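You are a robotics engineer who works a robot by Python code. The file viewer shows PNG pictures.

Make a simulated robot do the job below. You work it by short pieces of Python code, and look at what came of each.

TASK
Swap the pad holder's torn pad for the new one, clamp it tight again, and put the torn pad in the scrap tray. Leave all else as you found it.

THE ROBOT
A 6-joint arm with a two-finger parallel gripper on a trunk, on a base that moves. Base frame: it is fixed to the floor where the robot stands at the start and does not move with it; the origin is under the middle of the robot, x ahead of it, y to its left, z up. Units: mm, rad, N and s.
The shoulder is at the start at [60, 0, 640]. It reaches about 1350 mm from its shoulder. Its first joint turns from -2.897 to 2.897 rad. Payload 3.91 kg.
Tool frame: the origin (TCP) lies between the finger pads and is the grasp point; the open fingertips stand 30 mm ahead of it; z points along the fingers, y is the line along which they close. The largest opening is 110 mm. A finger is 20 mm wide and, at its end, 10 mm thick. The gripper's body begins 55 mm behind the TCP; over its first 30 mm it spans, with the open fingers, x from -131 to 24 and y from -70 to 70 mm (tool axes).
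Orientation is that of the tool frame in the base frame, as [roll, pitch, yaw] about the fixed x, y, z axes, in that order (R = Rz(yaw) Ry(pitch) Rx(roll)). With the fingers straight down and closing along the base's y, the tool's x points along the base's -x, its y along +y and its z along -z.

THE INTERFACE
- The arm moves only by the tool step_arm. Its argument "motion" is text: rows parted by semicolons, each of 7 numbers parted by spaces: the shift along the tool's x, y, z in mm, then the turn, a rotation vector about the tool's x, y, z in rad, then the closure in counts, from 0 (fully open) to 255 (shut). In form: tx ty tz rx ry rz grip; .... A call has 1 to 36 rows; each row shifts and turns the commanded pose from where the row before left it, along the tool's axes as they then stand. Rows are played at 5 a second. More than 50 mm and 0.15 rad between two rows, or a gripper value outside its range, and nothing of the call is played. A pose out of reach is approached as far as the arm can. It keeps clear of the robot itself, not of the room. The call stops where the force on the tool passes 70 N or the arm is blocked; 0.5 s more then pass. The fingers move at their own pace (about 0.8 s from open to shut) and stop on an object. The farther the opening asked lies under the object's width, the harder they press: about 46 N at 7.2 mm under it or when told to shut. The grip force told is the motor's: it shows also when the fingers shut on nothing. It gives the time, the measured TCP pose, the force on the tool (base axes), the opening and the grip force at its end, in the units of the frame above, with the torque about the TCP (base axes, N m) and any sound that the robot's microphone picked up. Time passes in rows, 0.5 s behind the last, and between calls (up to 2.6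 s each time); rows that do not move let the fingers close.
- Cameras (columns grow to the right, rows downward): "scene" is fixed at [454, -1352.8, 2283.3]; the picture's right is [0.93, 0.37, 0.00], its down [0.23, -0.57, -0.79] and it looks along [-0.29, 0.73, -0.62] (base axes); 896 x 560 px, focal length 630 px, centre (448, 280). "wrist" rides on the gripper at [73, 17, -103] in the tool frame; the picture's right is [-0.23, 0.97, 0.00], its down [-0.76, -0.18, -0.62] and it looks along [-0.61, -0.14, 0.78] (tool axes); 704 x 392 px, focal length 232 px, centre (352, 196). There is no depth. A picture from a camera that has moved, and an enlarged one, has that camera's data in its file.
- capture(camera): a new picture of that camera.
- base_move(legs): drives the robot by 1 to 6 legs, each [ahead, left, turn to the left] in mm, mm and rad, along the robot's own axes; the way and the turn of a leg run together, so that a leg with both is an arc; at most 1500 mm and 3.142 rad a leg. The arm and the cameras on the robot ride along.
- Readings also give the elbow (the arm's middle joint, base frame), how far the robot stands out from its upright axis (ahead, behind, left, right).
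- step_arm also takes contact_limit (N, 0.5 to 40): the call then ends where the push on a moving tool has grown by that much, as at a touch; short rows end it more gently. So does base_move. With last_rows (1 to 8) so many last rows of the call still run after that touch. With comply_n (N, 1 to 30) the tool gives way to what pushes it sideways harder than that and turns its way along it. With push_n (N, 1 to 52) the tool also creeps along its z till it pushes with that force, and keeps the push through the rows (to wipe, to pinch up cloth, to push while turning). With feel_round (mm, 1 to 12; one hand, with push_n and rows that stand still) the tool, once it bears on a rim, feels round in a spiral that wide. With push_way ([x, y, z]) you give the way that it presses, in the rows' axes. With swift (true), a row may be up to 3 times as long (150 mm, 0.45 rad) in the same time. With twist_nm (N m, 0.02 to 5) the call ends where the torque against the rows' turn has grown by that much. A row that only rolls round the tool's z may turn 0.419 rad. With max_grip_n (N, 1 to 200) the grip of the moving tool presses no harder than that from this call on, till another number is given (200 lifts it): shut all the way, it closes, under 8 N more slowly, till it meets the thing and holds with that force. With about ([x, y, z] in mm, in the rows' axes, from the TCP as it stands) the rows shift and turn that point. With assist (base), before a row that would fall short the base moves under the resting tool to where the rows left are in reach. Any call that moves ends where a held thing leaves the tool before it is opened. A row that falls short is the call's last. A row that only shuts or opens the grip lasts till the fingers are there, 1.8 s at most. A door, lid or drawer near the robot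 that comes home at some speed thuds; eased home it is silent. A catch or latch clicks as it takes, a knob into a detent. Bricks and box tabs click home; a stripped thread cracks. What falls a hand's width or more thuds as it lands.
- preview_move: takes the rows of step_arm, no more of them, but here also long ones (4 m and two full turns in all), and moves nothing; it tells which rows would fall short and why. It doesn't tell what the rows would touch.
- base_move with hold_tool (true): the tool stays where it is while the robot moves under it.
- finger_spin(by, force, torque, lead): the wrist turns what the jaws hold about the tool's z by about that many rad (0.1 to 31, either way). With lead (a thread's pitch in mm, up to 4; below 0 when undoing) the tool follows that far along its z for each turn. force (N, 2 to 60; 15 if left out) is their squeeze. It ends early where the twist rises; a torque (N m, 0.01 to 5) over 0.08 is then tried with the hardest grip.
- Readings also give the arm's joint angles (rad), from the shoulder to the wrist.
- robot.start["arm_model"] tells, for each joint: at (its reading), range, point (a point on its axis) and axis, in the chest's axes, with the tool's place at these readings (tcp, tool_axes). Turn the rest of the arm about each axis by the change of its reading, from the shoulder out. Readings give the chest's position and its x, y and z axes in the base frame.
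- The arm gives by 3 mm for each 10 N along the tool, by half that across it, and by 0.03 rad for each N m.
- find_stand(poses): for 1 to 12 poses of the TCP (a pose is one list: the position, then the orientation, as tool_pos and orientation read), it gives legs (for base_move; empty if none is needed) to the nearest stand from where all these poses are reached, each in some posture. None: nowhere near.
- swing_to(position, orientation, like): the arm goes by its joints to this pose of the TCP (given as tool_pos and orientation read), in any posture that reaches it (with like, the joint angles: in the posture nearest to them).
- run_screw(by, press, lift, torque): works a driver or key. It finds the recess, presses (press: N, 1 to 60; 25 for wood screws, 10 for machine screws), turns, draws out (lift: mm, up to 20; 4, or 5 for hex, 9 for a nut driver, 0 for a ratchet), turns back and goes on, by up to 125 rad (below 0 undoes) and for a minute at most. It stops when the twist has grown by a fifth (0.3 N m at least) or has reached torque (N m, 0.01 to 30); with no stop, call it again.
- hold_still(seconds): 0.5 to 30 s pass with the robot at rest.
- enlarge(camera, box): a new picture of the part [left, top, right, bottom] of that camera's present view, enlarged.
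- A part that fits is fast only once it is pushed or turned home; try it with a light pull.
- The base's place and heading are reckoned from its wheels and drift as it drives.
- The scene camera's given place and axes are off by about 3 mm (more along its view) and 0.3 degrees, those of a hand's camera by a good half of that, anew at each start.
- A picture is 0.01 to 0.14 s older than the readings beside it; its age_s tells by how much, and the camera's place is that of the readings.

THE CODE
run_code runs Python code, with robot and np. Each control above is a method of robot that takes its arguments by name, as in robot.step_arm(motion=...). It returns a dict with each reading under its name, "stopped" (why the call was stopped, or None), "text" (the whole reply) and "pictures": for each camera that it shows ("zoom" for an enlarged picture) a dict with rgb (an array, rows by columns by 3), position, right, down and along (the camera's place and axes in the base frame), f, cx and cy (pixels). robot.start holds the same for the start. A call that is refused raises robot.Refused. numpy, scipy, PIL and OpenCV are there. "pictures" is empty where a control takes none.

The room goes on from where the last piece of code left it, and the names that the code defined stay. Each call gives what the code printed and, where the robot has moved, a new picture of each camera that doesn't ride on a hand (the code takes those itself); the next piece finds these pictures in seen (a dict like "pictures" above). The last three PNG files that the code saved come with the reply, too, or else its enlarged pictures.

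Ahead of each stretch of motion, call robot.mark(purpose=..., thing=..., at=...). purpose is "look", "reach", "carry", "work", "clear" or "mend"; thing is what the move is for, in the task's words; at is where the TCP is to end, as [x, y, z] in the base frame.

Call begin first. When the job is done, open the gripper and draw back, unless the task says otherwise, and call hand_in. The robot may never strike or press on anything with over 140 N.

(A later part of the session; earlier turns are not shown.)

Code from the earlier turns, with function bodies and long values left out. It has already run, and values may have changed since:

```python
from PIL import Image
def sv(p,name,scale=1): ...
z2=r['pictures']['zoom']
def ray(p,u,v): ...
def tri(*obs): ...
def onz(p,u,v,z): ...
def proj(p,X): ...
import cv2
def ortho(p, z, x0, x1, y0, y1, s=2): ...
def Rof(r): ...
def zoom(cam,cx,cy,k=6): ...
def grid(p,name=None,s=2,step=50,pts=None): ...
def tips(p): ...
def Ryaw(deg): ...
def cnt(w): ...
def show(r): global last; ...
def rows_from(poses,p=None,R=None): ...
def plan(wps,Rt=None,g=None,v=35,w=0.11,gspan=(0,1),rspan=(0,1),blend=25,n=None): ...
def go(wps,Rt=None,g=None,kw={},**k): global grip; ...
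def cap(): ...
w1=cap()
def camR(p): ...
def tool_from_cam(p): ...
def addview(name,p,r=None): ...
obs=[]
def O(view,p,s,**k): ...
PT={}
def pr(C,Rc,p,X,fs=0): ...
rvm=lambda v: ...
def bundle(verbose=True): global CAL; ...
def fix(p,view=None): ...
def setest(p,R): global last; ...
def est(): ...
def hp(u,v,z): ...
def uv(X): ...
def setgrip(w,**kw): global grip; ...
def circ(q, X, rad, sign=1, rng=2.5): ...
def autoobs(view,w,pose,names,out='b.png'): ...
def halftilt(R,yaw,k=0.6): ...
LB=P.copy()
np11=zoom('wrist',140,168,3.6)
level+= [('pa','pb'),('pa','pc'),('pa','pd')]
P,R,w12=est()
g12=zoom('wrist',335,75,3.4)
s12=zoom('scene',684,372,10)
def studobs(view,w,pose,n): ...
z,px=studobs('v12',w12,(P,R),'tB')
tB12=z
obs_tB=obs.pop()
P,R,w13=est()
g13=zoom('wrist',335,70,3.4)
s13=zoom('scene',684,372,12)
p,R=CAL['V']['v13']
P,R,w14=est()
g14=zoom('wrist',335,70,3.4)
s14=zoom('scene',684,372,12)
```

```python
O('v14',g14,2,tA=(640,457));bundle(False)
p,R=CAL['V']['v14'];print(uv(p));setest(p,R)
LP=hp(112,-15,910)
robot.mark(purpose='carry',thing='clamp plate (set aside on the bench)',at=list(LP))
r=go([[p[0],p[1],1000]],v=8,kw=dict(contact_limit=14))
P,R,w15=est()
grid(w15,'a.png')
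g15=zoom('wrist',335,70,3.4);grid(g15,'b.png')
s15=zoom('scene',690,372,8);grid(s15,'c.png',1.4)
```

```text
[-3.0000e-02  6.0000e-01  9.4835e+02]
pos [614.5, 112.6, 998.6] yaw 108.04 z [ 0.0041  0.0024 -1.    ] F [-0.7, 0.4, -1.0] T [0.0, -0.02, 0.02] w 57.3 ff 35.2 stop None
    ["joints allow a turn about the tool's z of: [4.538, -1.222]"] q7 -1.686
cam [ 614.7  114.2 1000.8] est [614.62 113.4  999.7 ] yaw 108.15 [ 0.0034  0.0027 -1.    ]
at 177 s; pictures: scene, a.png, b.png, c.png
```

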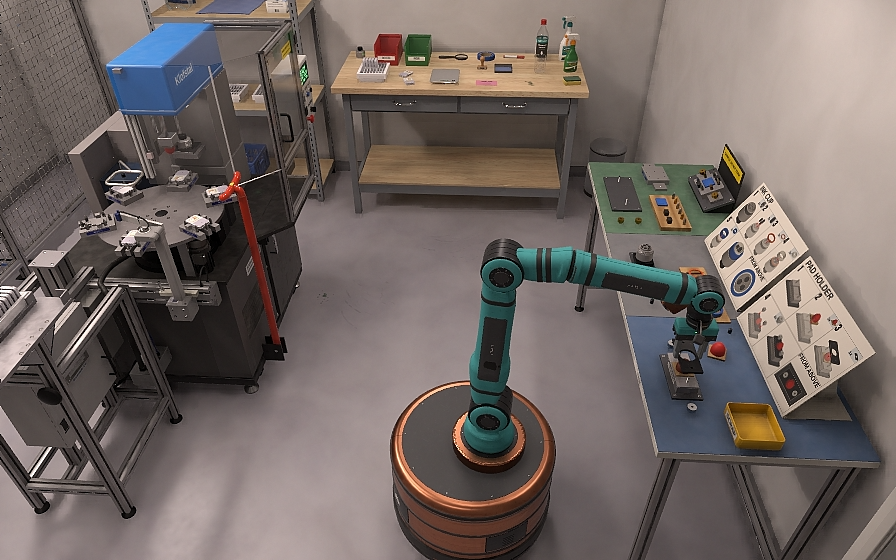

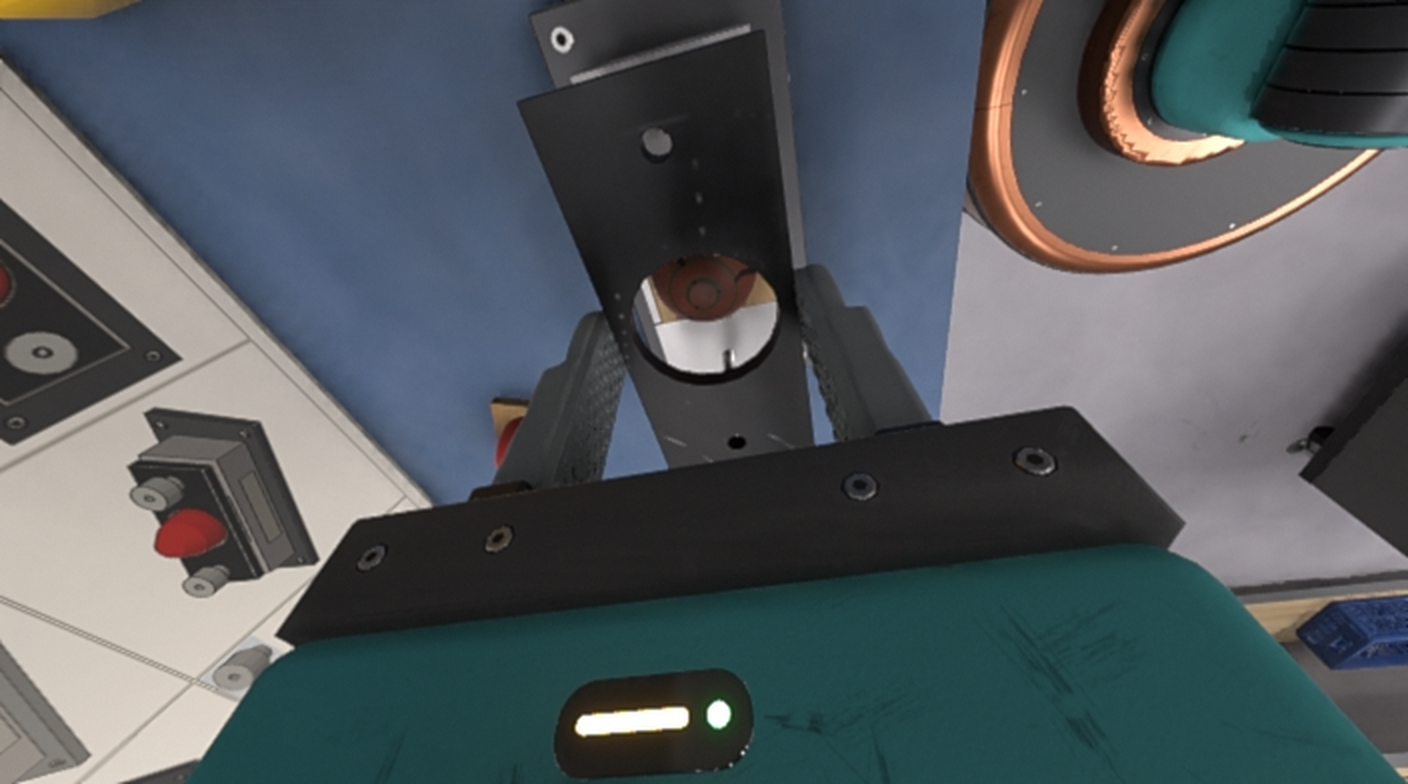

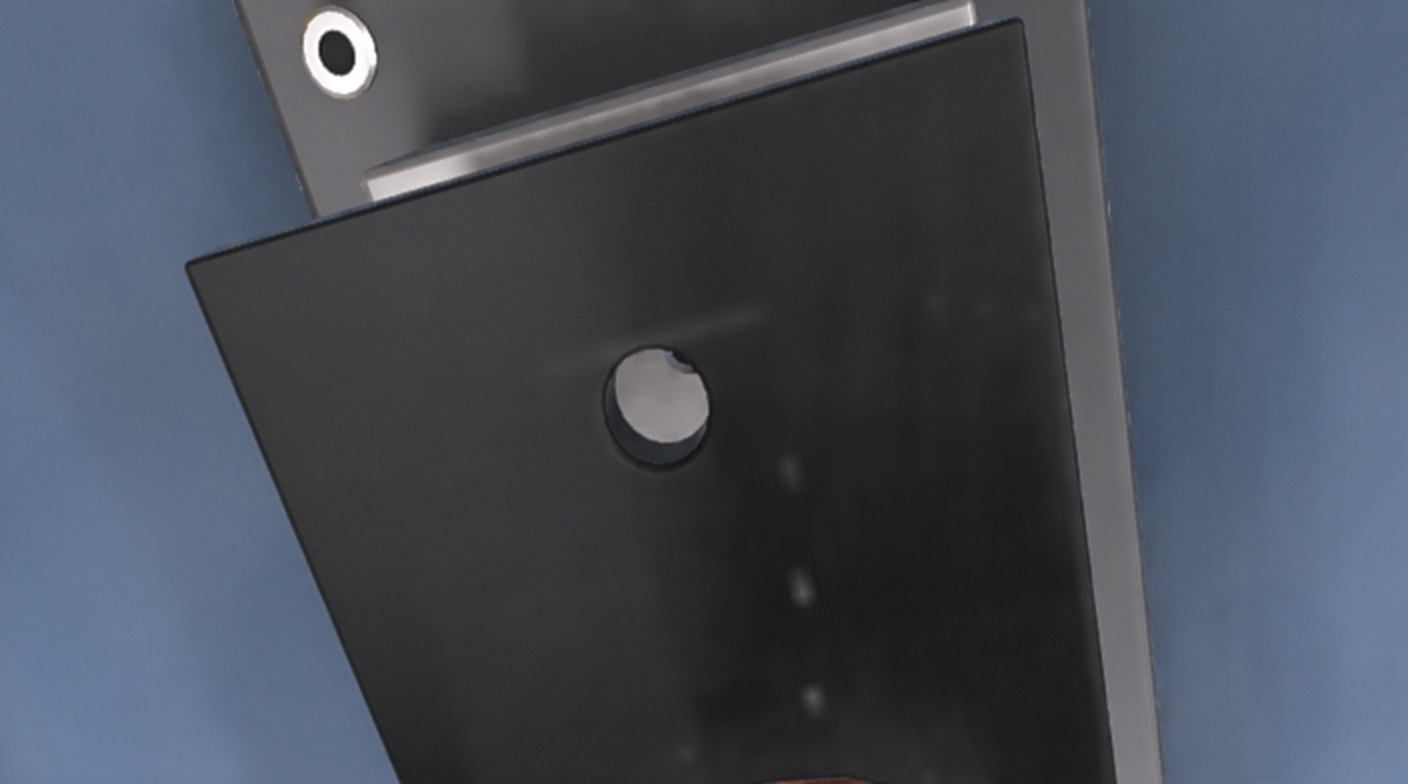

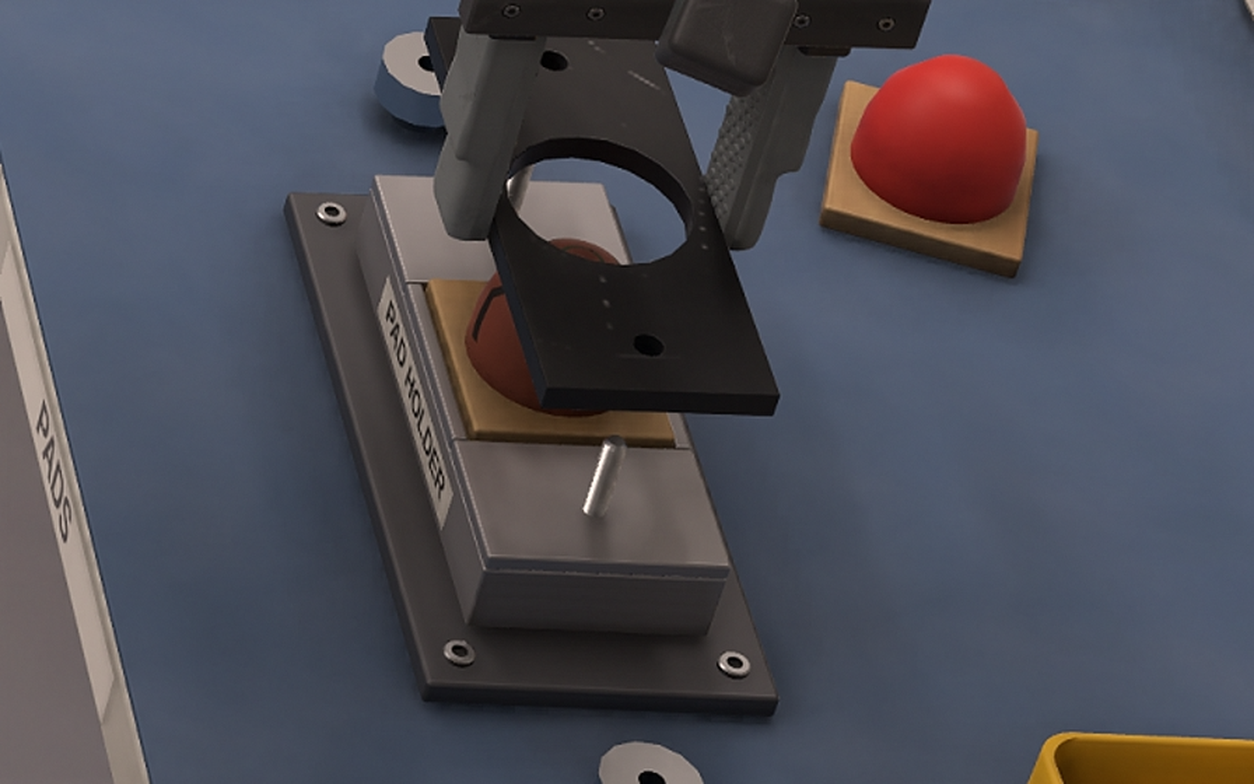

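```python
setest(P,R)
r=go([hp(110,-15,1000),hp(110,-15,917)],halftilt(R,108.1),v=24,blend=35)
P,R,_=est();setest(P,R)
r=go([[P[0],P[1],905]],n=4,kw=dict(contact_limit=4))
P,R,w16=est();LP=P.copy();LPR=R.copy()
grid(w16,'a.png')
s16=zoom('scene',700,372,8);grid(s16,'c.png',1.5)
```

```text
pos [725.5, 132.9, 915.1] yaw 108.04 z [-1.0e-04  2.1e-03 -1.0e+00] F [-0.8, 0.3, -1.9] T [0.0, 0.02, -0.01] w 57.3 ff 35.7 stop None
    ["joints allow a turn about the tool's z of: [4.538, -1.222]"] q7 -1.688
cam [726.6 134.7 916.5] est [726.05 133.82 915.81] yaw 108.06 [ 0.0013  0.0027 -1.    ]
pos [725.1, 133.7, 910.2] yaw 108.04 z [ 3.0e-04  1.1e-03 -1.0e+00] F [0.0, 0.6, -1.1] T [-0.03, -0.03, -0.01] w 57.3 ff 35.3 stop stopped in row 4: the force on the tool changed by as much as was asked; the commanded pose now lies on the row's line, as far along as the tool got
    ["joints allow a turn about the tool's z of: [4.538, -1.222]", "stopped in row 4: the force on the tool changed by as much as was asked; the commanded pose now lies on the row's line, as far along as the tool got"] q7 -1.688
cam [724.8 135.  911.1] est [724.95 134.35 910.65] yaw 108.15 [-1.e-04  3.e-04 -1.e+00]
at 181 s; pictures: scene, a.png, c.png
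```

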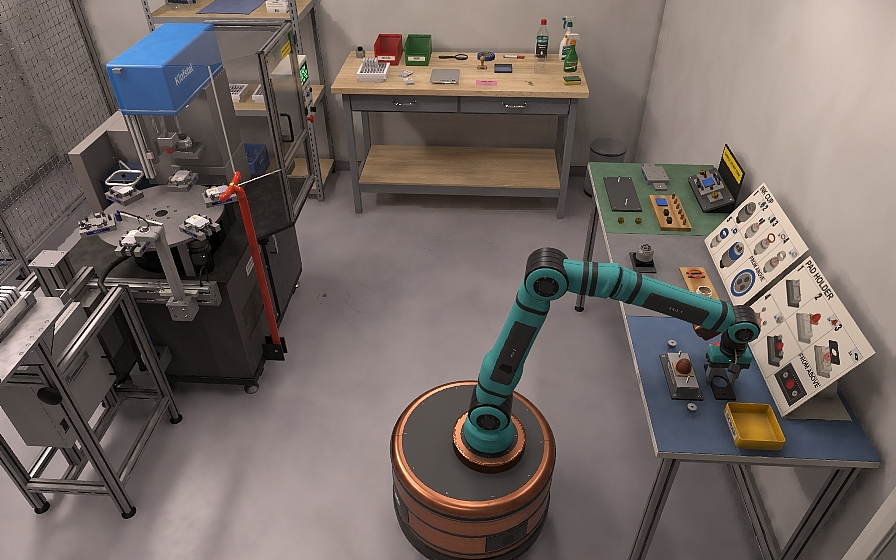

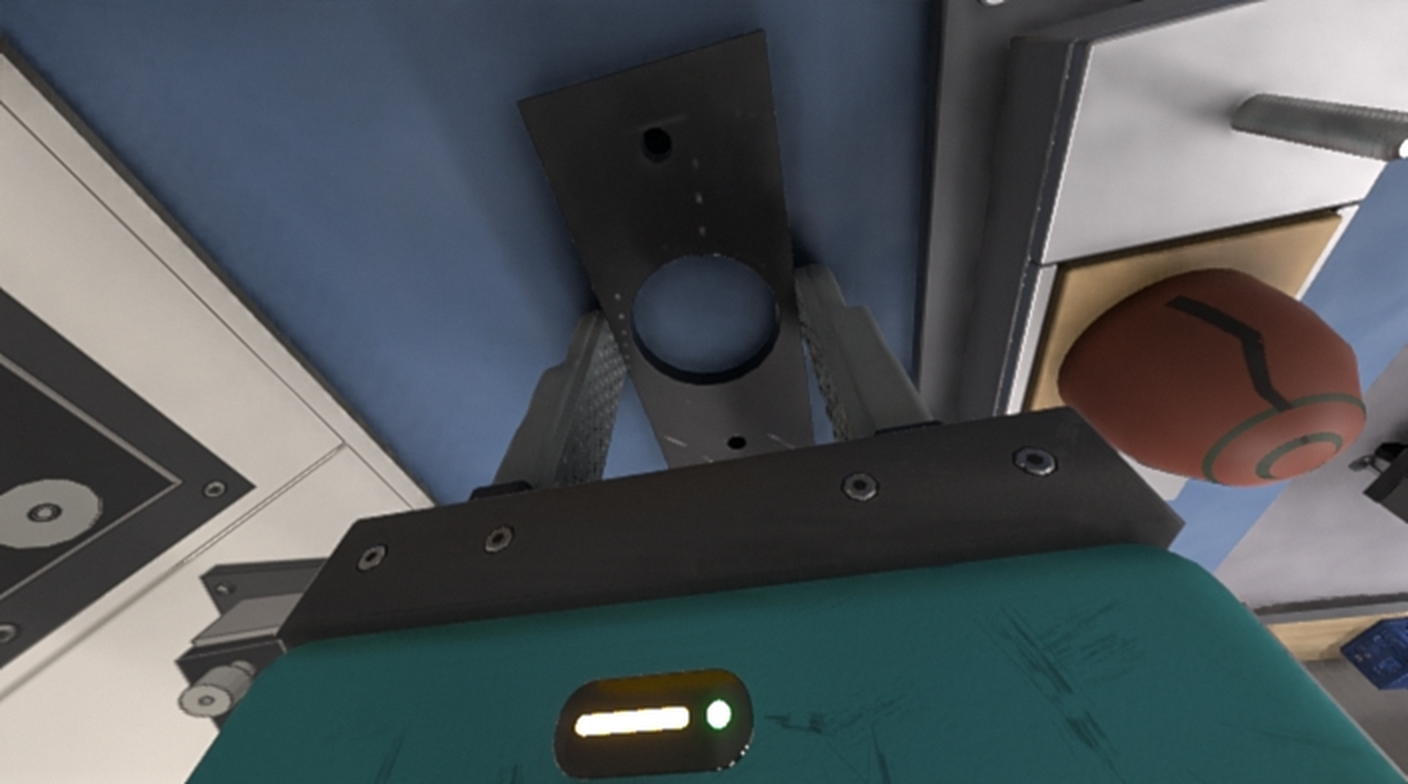

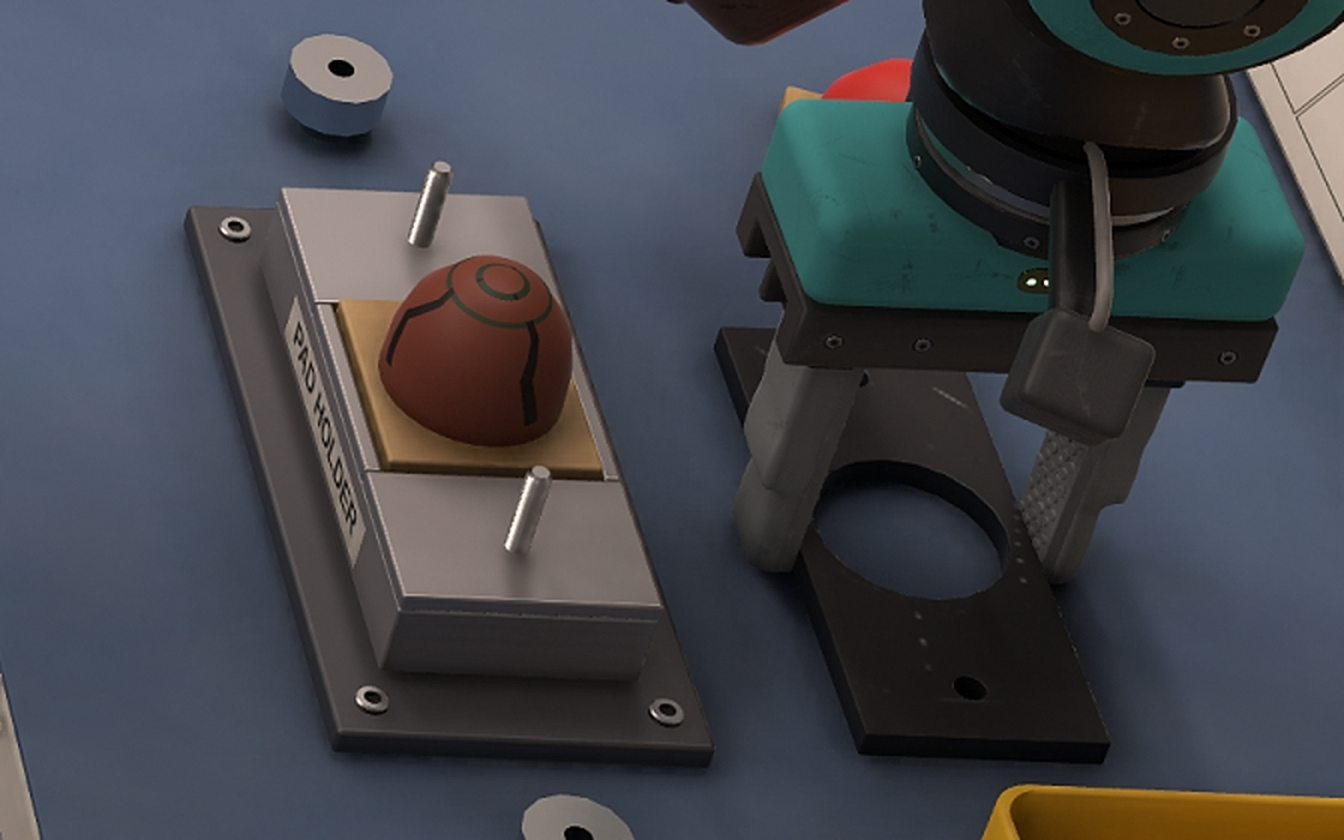

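```python
robot.mark(purpose='clear',thing='clamp plate',at=[LP[0],LP[1],998])
setgrip(67);setest(P,R)
robot.mark(purpose='reach',thing='torn pad',at=list(hp(0,0,945.3)))
r=go([[P[0],P[1],1003],hp(0,0,1003),hp(0,0,962)],halftilt(R,108.1),cnt(66),v=26,blend=28)
P,R,w17=est();addview('v17',w17);autoobs('v17',w17,(P,R),['s2'],out=None)
def addstuds(view,w,pose,names=('tA','tB')):
    tiles=[]
    for n in names:
        z,px=studobs(view,w,pose,n);obs.append((view,z,n,px[0],px[1]))
        im=z['rgb'].copy();cv2.drawMarker(im,(int(px[0]),int(px[1])),(0,255,0),0,8,1)
        tiles.append(cv2.getRectSubPix(im,(200,200),(float(px[0]),float(px[1]))))
    Image.fromarray(np.hstack(tiles)).save('t.png')
addstuds('v17',w17,(P,R))
g17=zoom('wrist',352,148,3.4);grid(g17,'b.png')
s17=zoom('scene',700,372,8);grid(s17,'c.png',1.5)
```

```text
pos [725.0, 133.8, 910.1] yaw 108.09 z [ 3.0e-04  1.1e-03 -1.0e+00] F [-0.5, -0.2, -0.1] T [-0.04, -0.01, -0.01] w 67.2 ff 0.1 stop None
    ['mean force: [-0.08, 0.09, -0.42]', "joints allow a turn about the tool's z of: [4.538, -1.222]"] q7 -1.686
pos [613.2, 113.6, 960.9] yaw 108.09 z [ 0.0022  0.0018 -1.    ] F [-0.5, 0.2, -0.5] T [0.01, -0.03, 0.0] w 67.2 ff 0.0 stop None
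    ["joints allow a turn about the tool's z of: [4.538, -1.222]"] q7 -1.684
cam [614.3 113.9 961.5] est [613.74 113.74 961.22] yaw 108.15 [ 0.0015  0.001  -1.    ]
s2 [-1.16  0.48  0.  ] r 2.00 frac 1.00 True
tA [-1.15  0.48  0.  ] 2.0096483015780513 1.0
tB [-1.06  0.03  0.  ] 2.0394319744437404 1.0
at 185 s; pictures: scene, t.png, b.png, c.png
```

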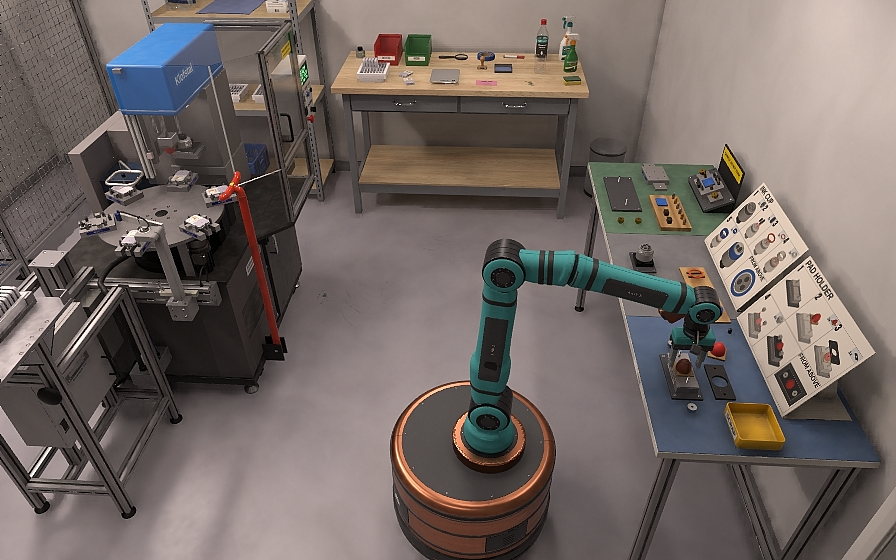

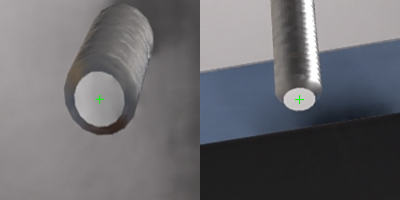

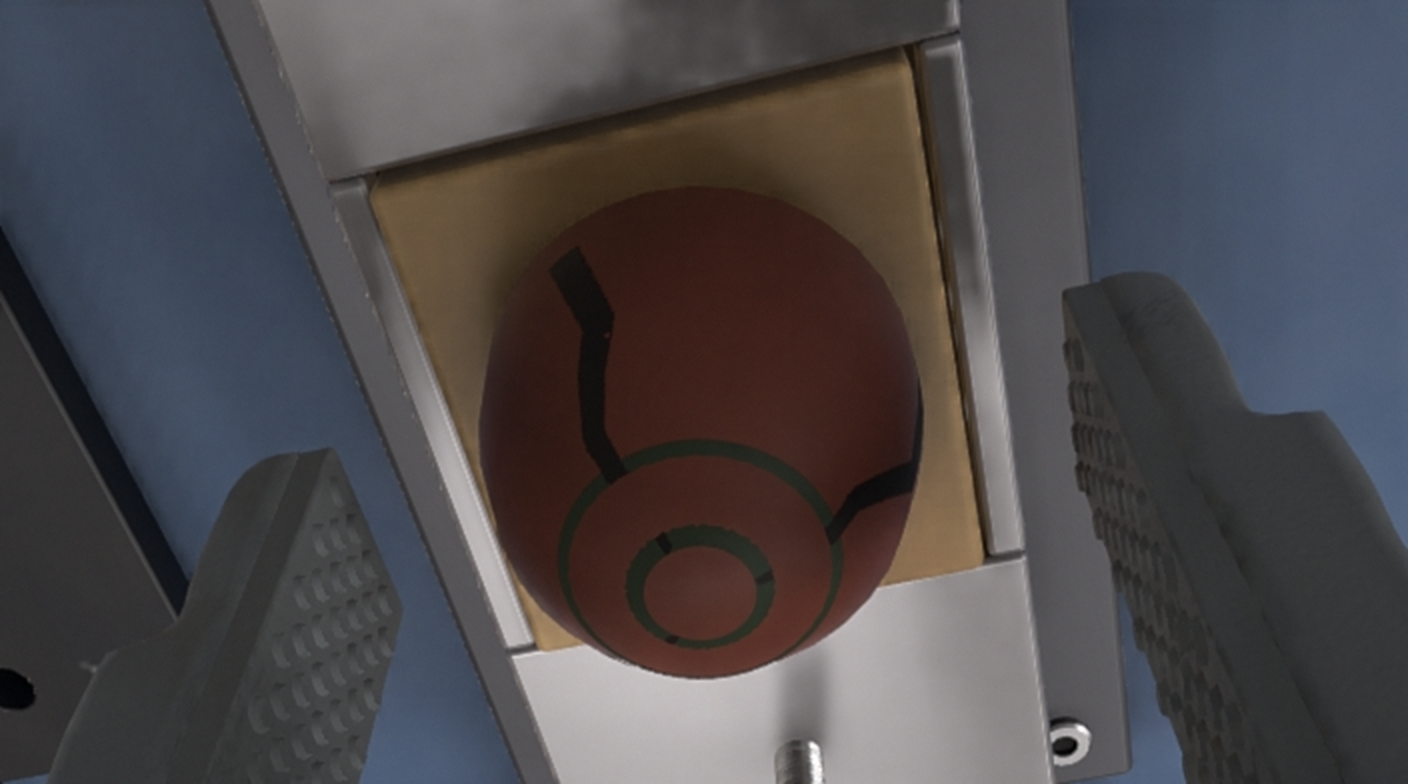

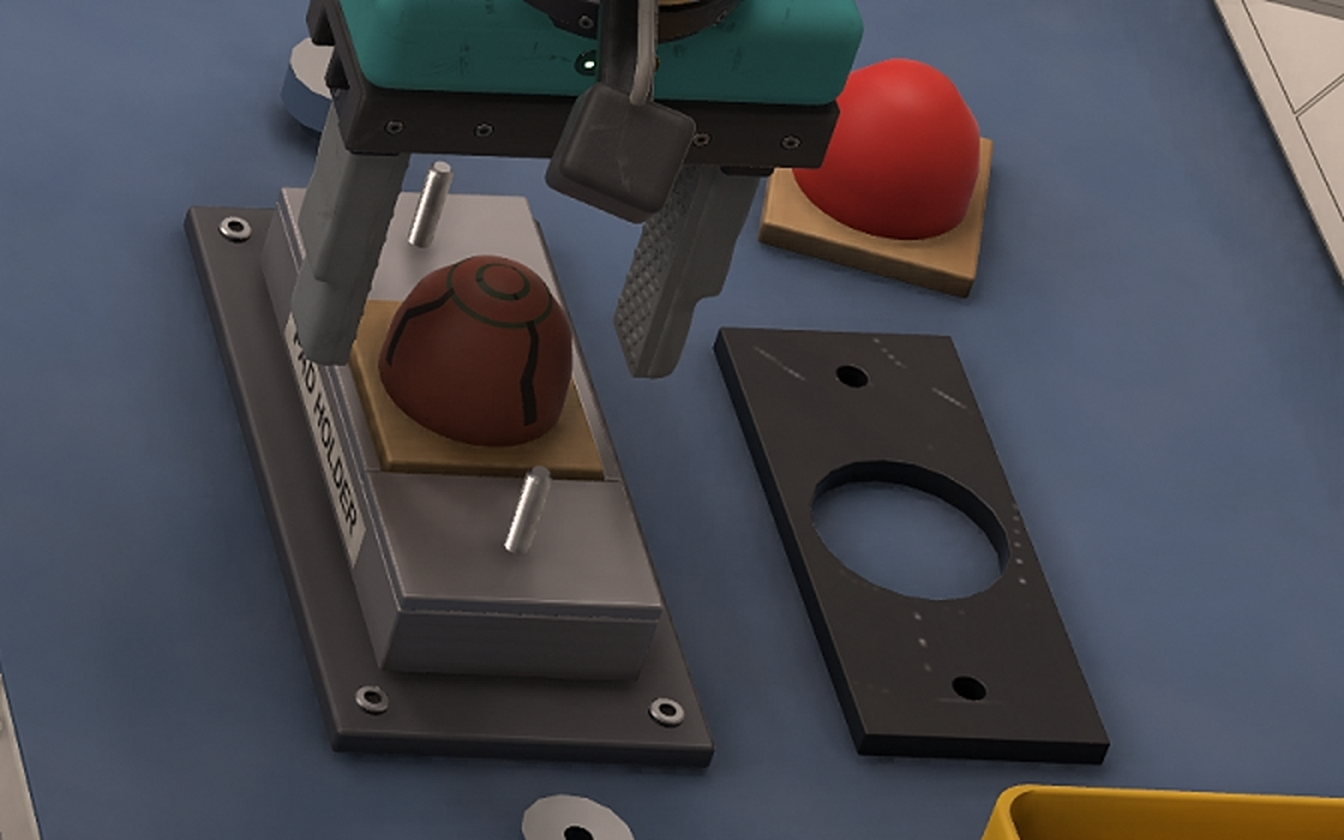

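```python
O('v17',g17,2,s3=(1064,744));bundle(False)
p,R=CAL['V']['v17'];print(uv(p))
q=fix(g17,'v17')
print('wood',[uv(onz(q,u/2,v/2,918.4)) for u,v in [(369,190),(908,52),(985,567),(538,650)]])
print('rim',[uv(onz(q,u/2,v/2,914.4)) for u,v in [(330,183),(962,33),(1027,553),(510,652),(366,177),(922,42),(989,556),(534,647)]])
setest(p,R)
r=go([hp(0,0,945.6)],None,cnt(61),v=8)
P,R,w18=est();addview('v18',w18);autoobs('v18',w18,(P,R),['s2'],out=None);addstuds('v18',w18,(P,R),['tA'])
g18=zoom('wrist',352,156,3.4);grid(g18,'b.png',pts=[proj(fix(g18,(P,R)),PT['s3'])])
s18=zoom('scene',684,372,14);grid(s18,'c.png',1.4)
print(uv(P))
```

```text
[-8.7000e-01 -2.3000e-01  9.6156e+02]
wood [array([ 25.53, -28.24, 918.4 ]), array([-25.67, -29.07, 918.4 ]), array([-25.95,  27.  , 918.4 ]), array([ 25.62,  26.76, 918.4 ])]
rim [array([ 30.18, -28.5 , 914.4 ]), array([-30.92, -28.4 , 914.4 ]), array([-30.99,  28.96, 914.4 ]), array([ 30.13,  28.96, 914.4 ]), array([ 26.57, -28.26, 914.4 ]), array([-27.25, -28.44, 914.4 ]), array([-26.75,  28.42, 914.4 ]), array([ 27.19,  28.98, 914.4 ])]
pos [614.2, 113.5, 944.9] yaw 108.09 z [-1.8e-03  5.0e-04 -1.0e+00] F [0.2, -1.5, -0.3] T [0.0, 0.01, -0.03] w 60.4 ff 0.0 stop None
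    ["joints allow a turn about the tool's z of: [4.538, -1.222]"] q7 -1.684
cam [615.6 113.3 945. ] est [614.9  113.39 944.97] yaw 108.10 [-1.1e-03  5.0e-04 -1.0e+00]
s2 [-0.99 -0.33  0.  ] r 2.00 frac 1.00 True
tA [-0.92 -0.3   0.  ] 1.9664121711795288 0.6333333333333333
[-6.7000e-01 -2.2000e-01  9.4497e+02]
at 186 s; pictures: scene, t.png, b.png, c.png
```

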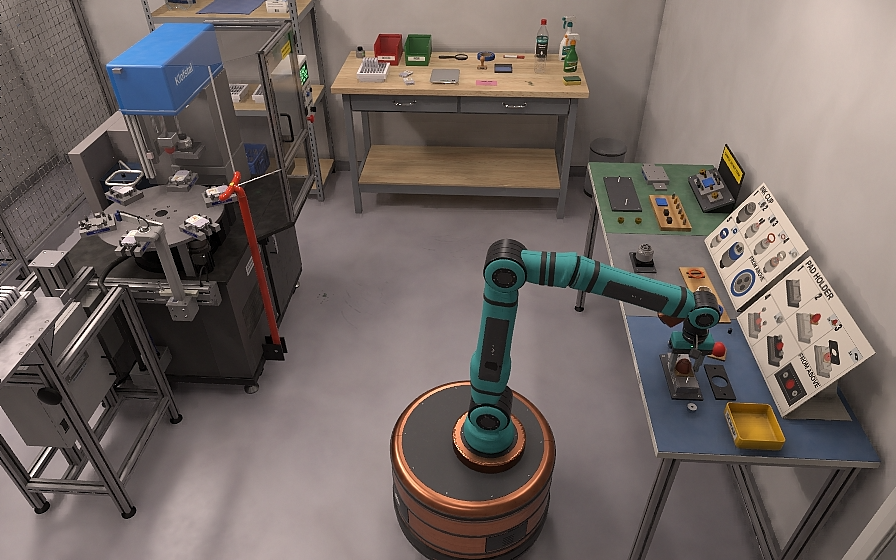

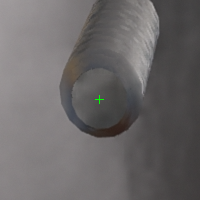

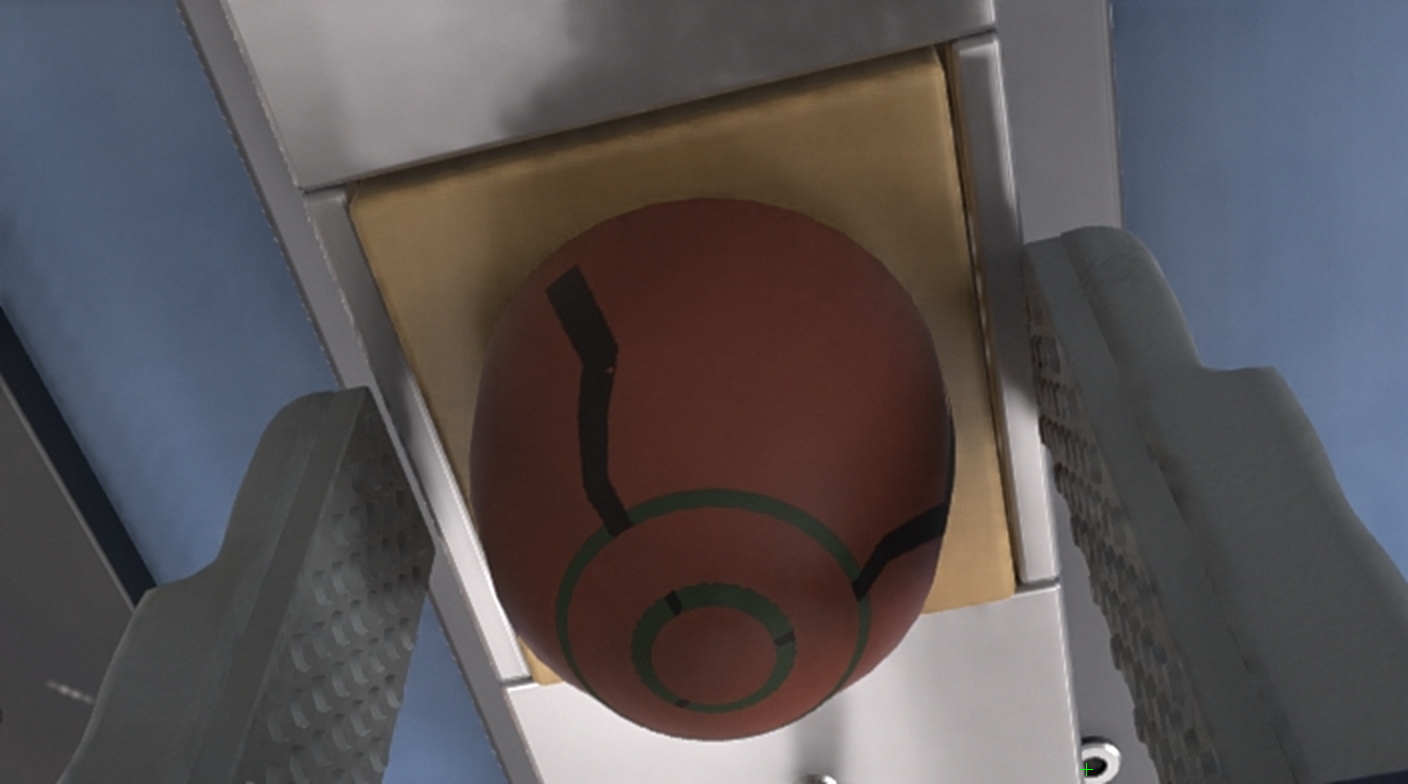

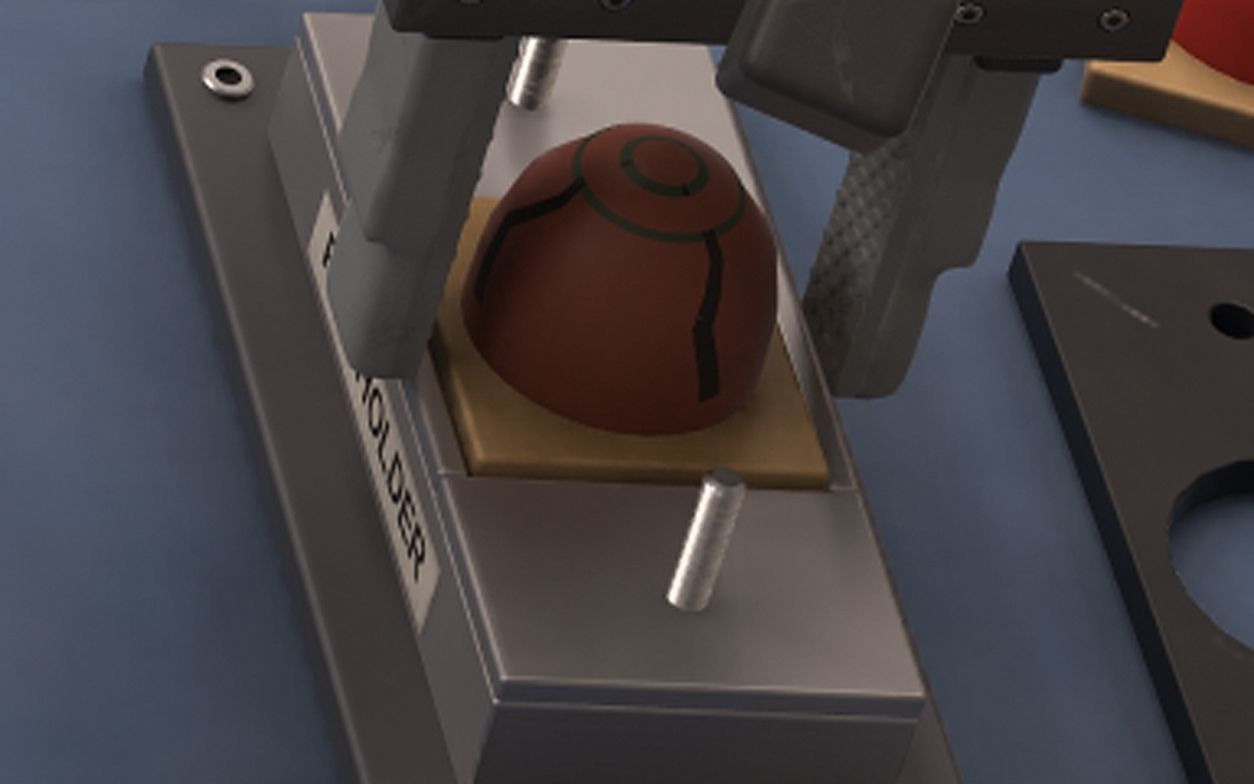

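```python
O('v18',g18,2,s3=(1094,765));bundle(False)
p,R=CAL['V']['v18'];print(uv(p),R[:,2]);setest(p,R)
print('wood corner',uv(tri((fix(g18,'v18'),938/2,57/2),(fix(s18,'sc'),470/1.4,458/1.4))[0]),'rim',uv(tri((fix(g18,'v18'),995/2,30/2),(fix(s18,'sc'),440/1.4,471/1.4))[0]))
grip=255
r=show(robot.step_arm(motion='0 0 0 0 0 0 255',max_grip_n=25))
P,R,w19=est()
g19=zoom('wrist',352,156,3.4);grid(g19,'b.png')
s19=zoom('scene',684,372,14);grid(s19,'c.png',1.4)
sT=zoom('scene',755,425,9)
print('tray',[tri((fix(z2,'sc'),*a),(fix(w1,'v1'),b[0]/2,b[1]/2)) for a,b in [((480,331),(466,322)),((643,337),(421,469)),((710,484),(158,384)),((525,476),(134,189))]])
```

```text
[ 1.8000e-01 -2.2000e-01  9.4521e+02] [-1.04324191e-03  7.89904241e-04 -9.99999144e-01]
wood corner [-26.15 -27.96 917.3 ] rim [-30.73 -28.78 915.5 ]
pos [614.4, 113.7, 944.9] yaw 107.98 z [-2.5e-03 -8.0e-04 -1.0e+00] F [-0.2, 0.2, 1.7] T [0.03, -0.05, 0.0] w 50.9 ff 22.0 stop None
    ['mean force: [-0.93, 0.05, 0.76]', "joints allow a turn about the tool's z of: [4.538, -1.222]"] q7 -1.684
cam [615.9 113.5 945. ] est [615.15 113.6  944.95] yaw 108.06 [-2.6e-03 -4.0e-04 -1.0e+00]
tray [(array([742.3,  20.2, 918.5]), [3.4, 3.4]), (array([851. ,  59.7, 917.5]), [0.7, 0.7]), (array([891.1, -61.3, 920.1]), [0.4, 0.4]), (array([780.1, -96.4, 920.5]), [2.7, 2.7])]
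at 187 s; pictures: scene, b.png, c.png
```

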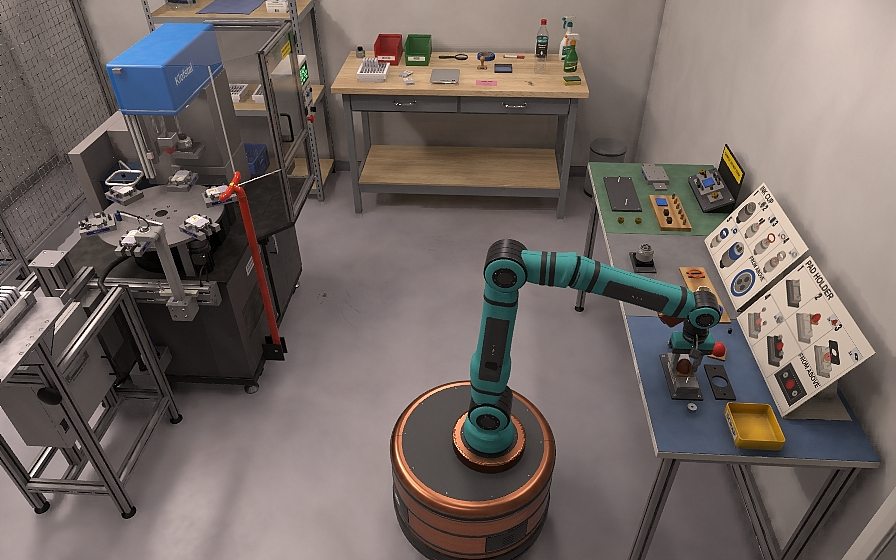

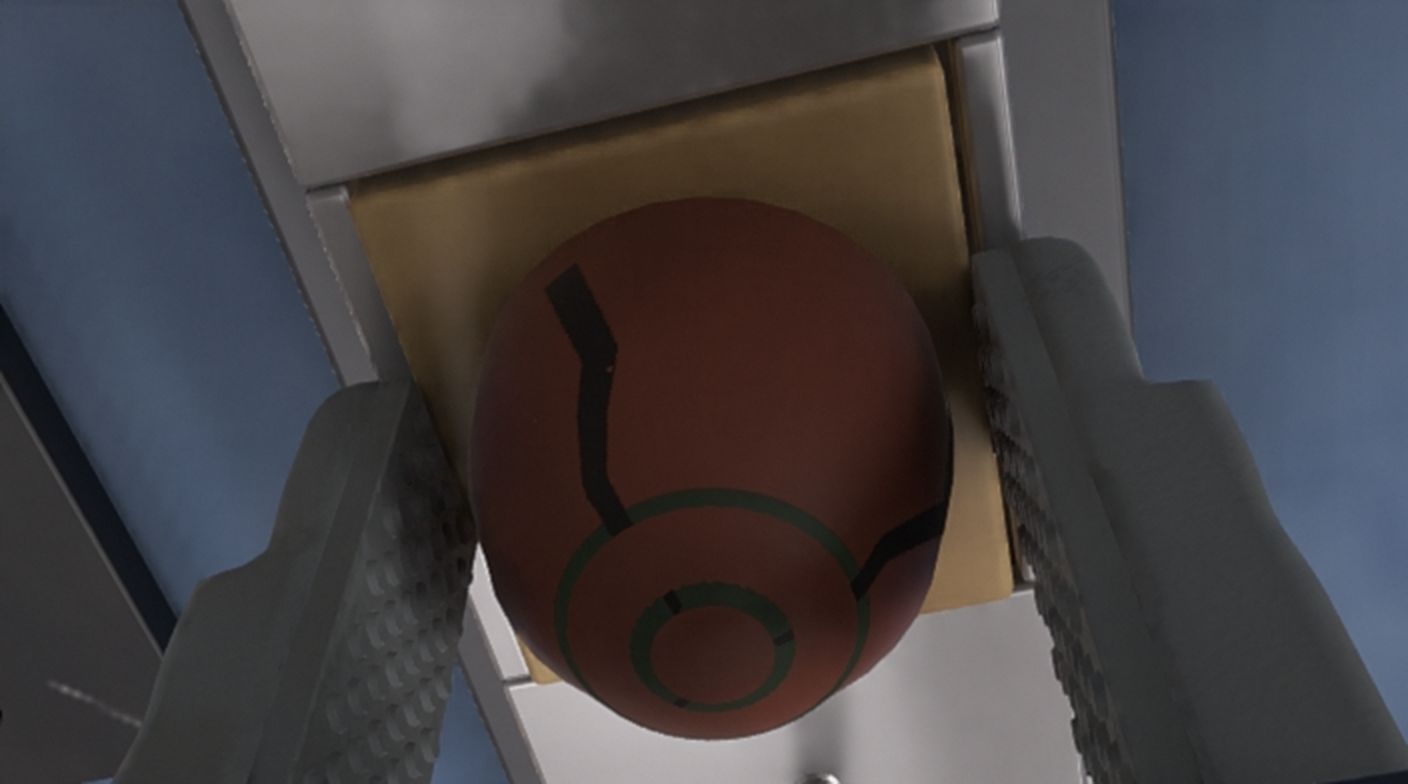

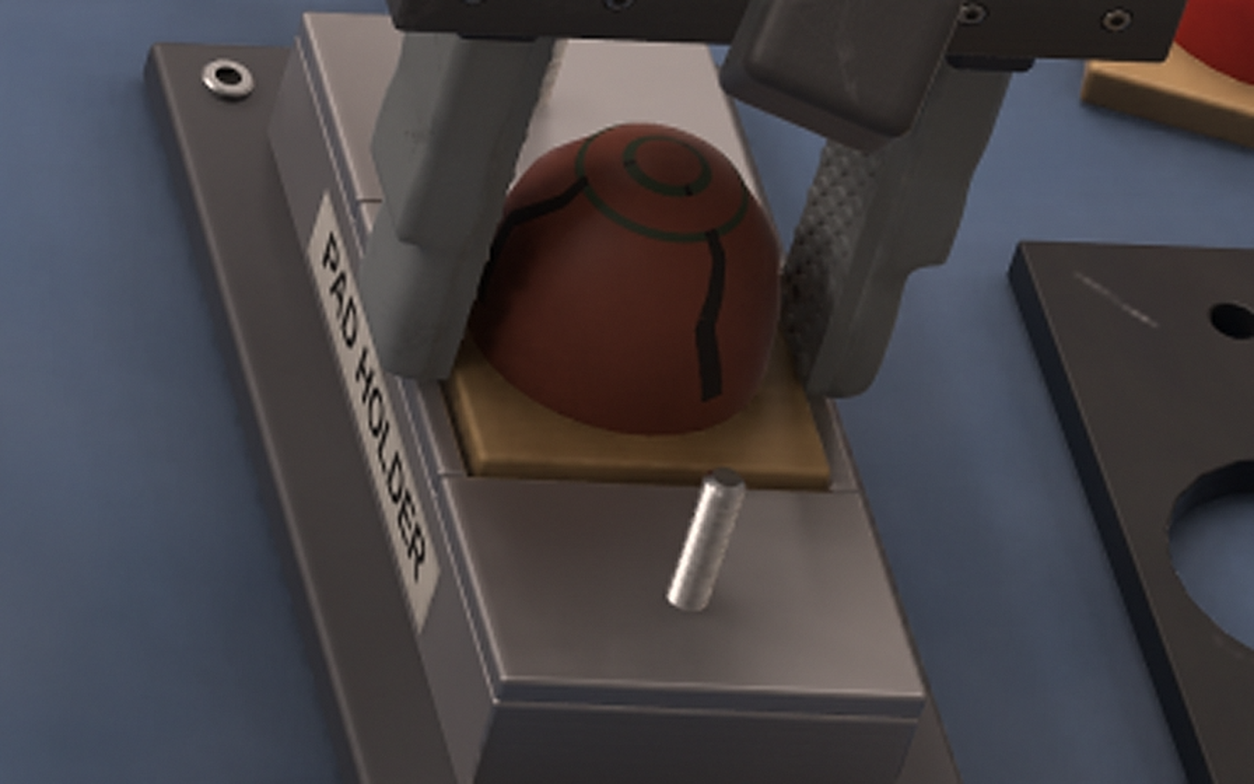

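```python
setest(p,R)
TR=np.array([816,-19.5,917])
robot.mark(purpose='carry',thing='torn pad (to the scrap tray)',at=list(TR))
r=go([[p[0],p[1],992]],v=8,kw=dict(contact_limit=12))
P,R,w20=est()
g20=zoom('wrist',352,156,3.4);grid(g20,'b.png')
s20=zoom('scene',684,372,10);grid(s20,'c.png',1.4)
grid(sT,'a.png',1.2,pts=[proj(fix(sT,'sc'),[816,-19.5,z]) for z in (882,919.5)])
```

```text
pos [615.6, 112.8, 993.1] yaw 107.98 z [-2.5e-03 -8.0e-04 -1.0e+00] F [0.0, -0.7, -0.4] T [-0.03, -0.02, -0.02] w 50.9 ff 21.9 stop None
    ["joints allow a turn about the tool's z of: [4.538, -1.222]"] q7 -1.684
cam [616.4 113.7 992.6] est [616.02 113.25 992.87] yaw 108.12 [-0.0029 -0.001  -1.    ]
at 189 s; pictures: scene, b.png, c.png, a.png
```

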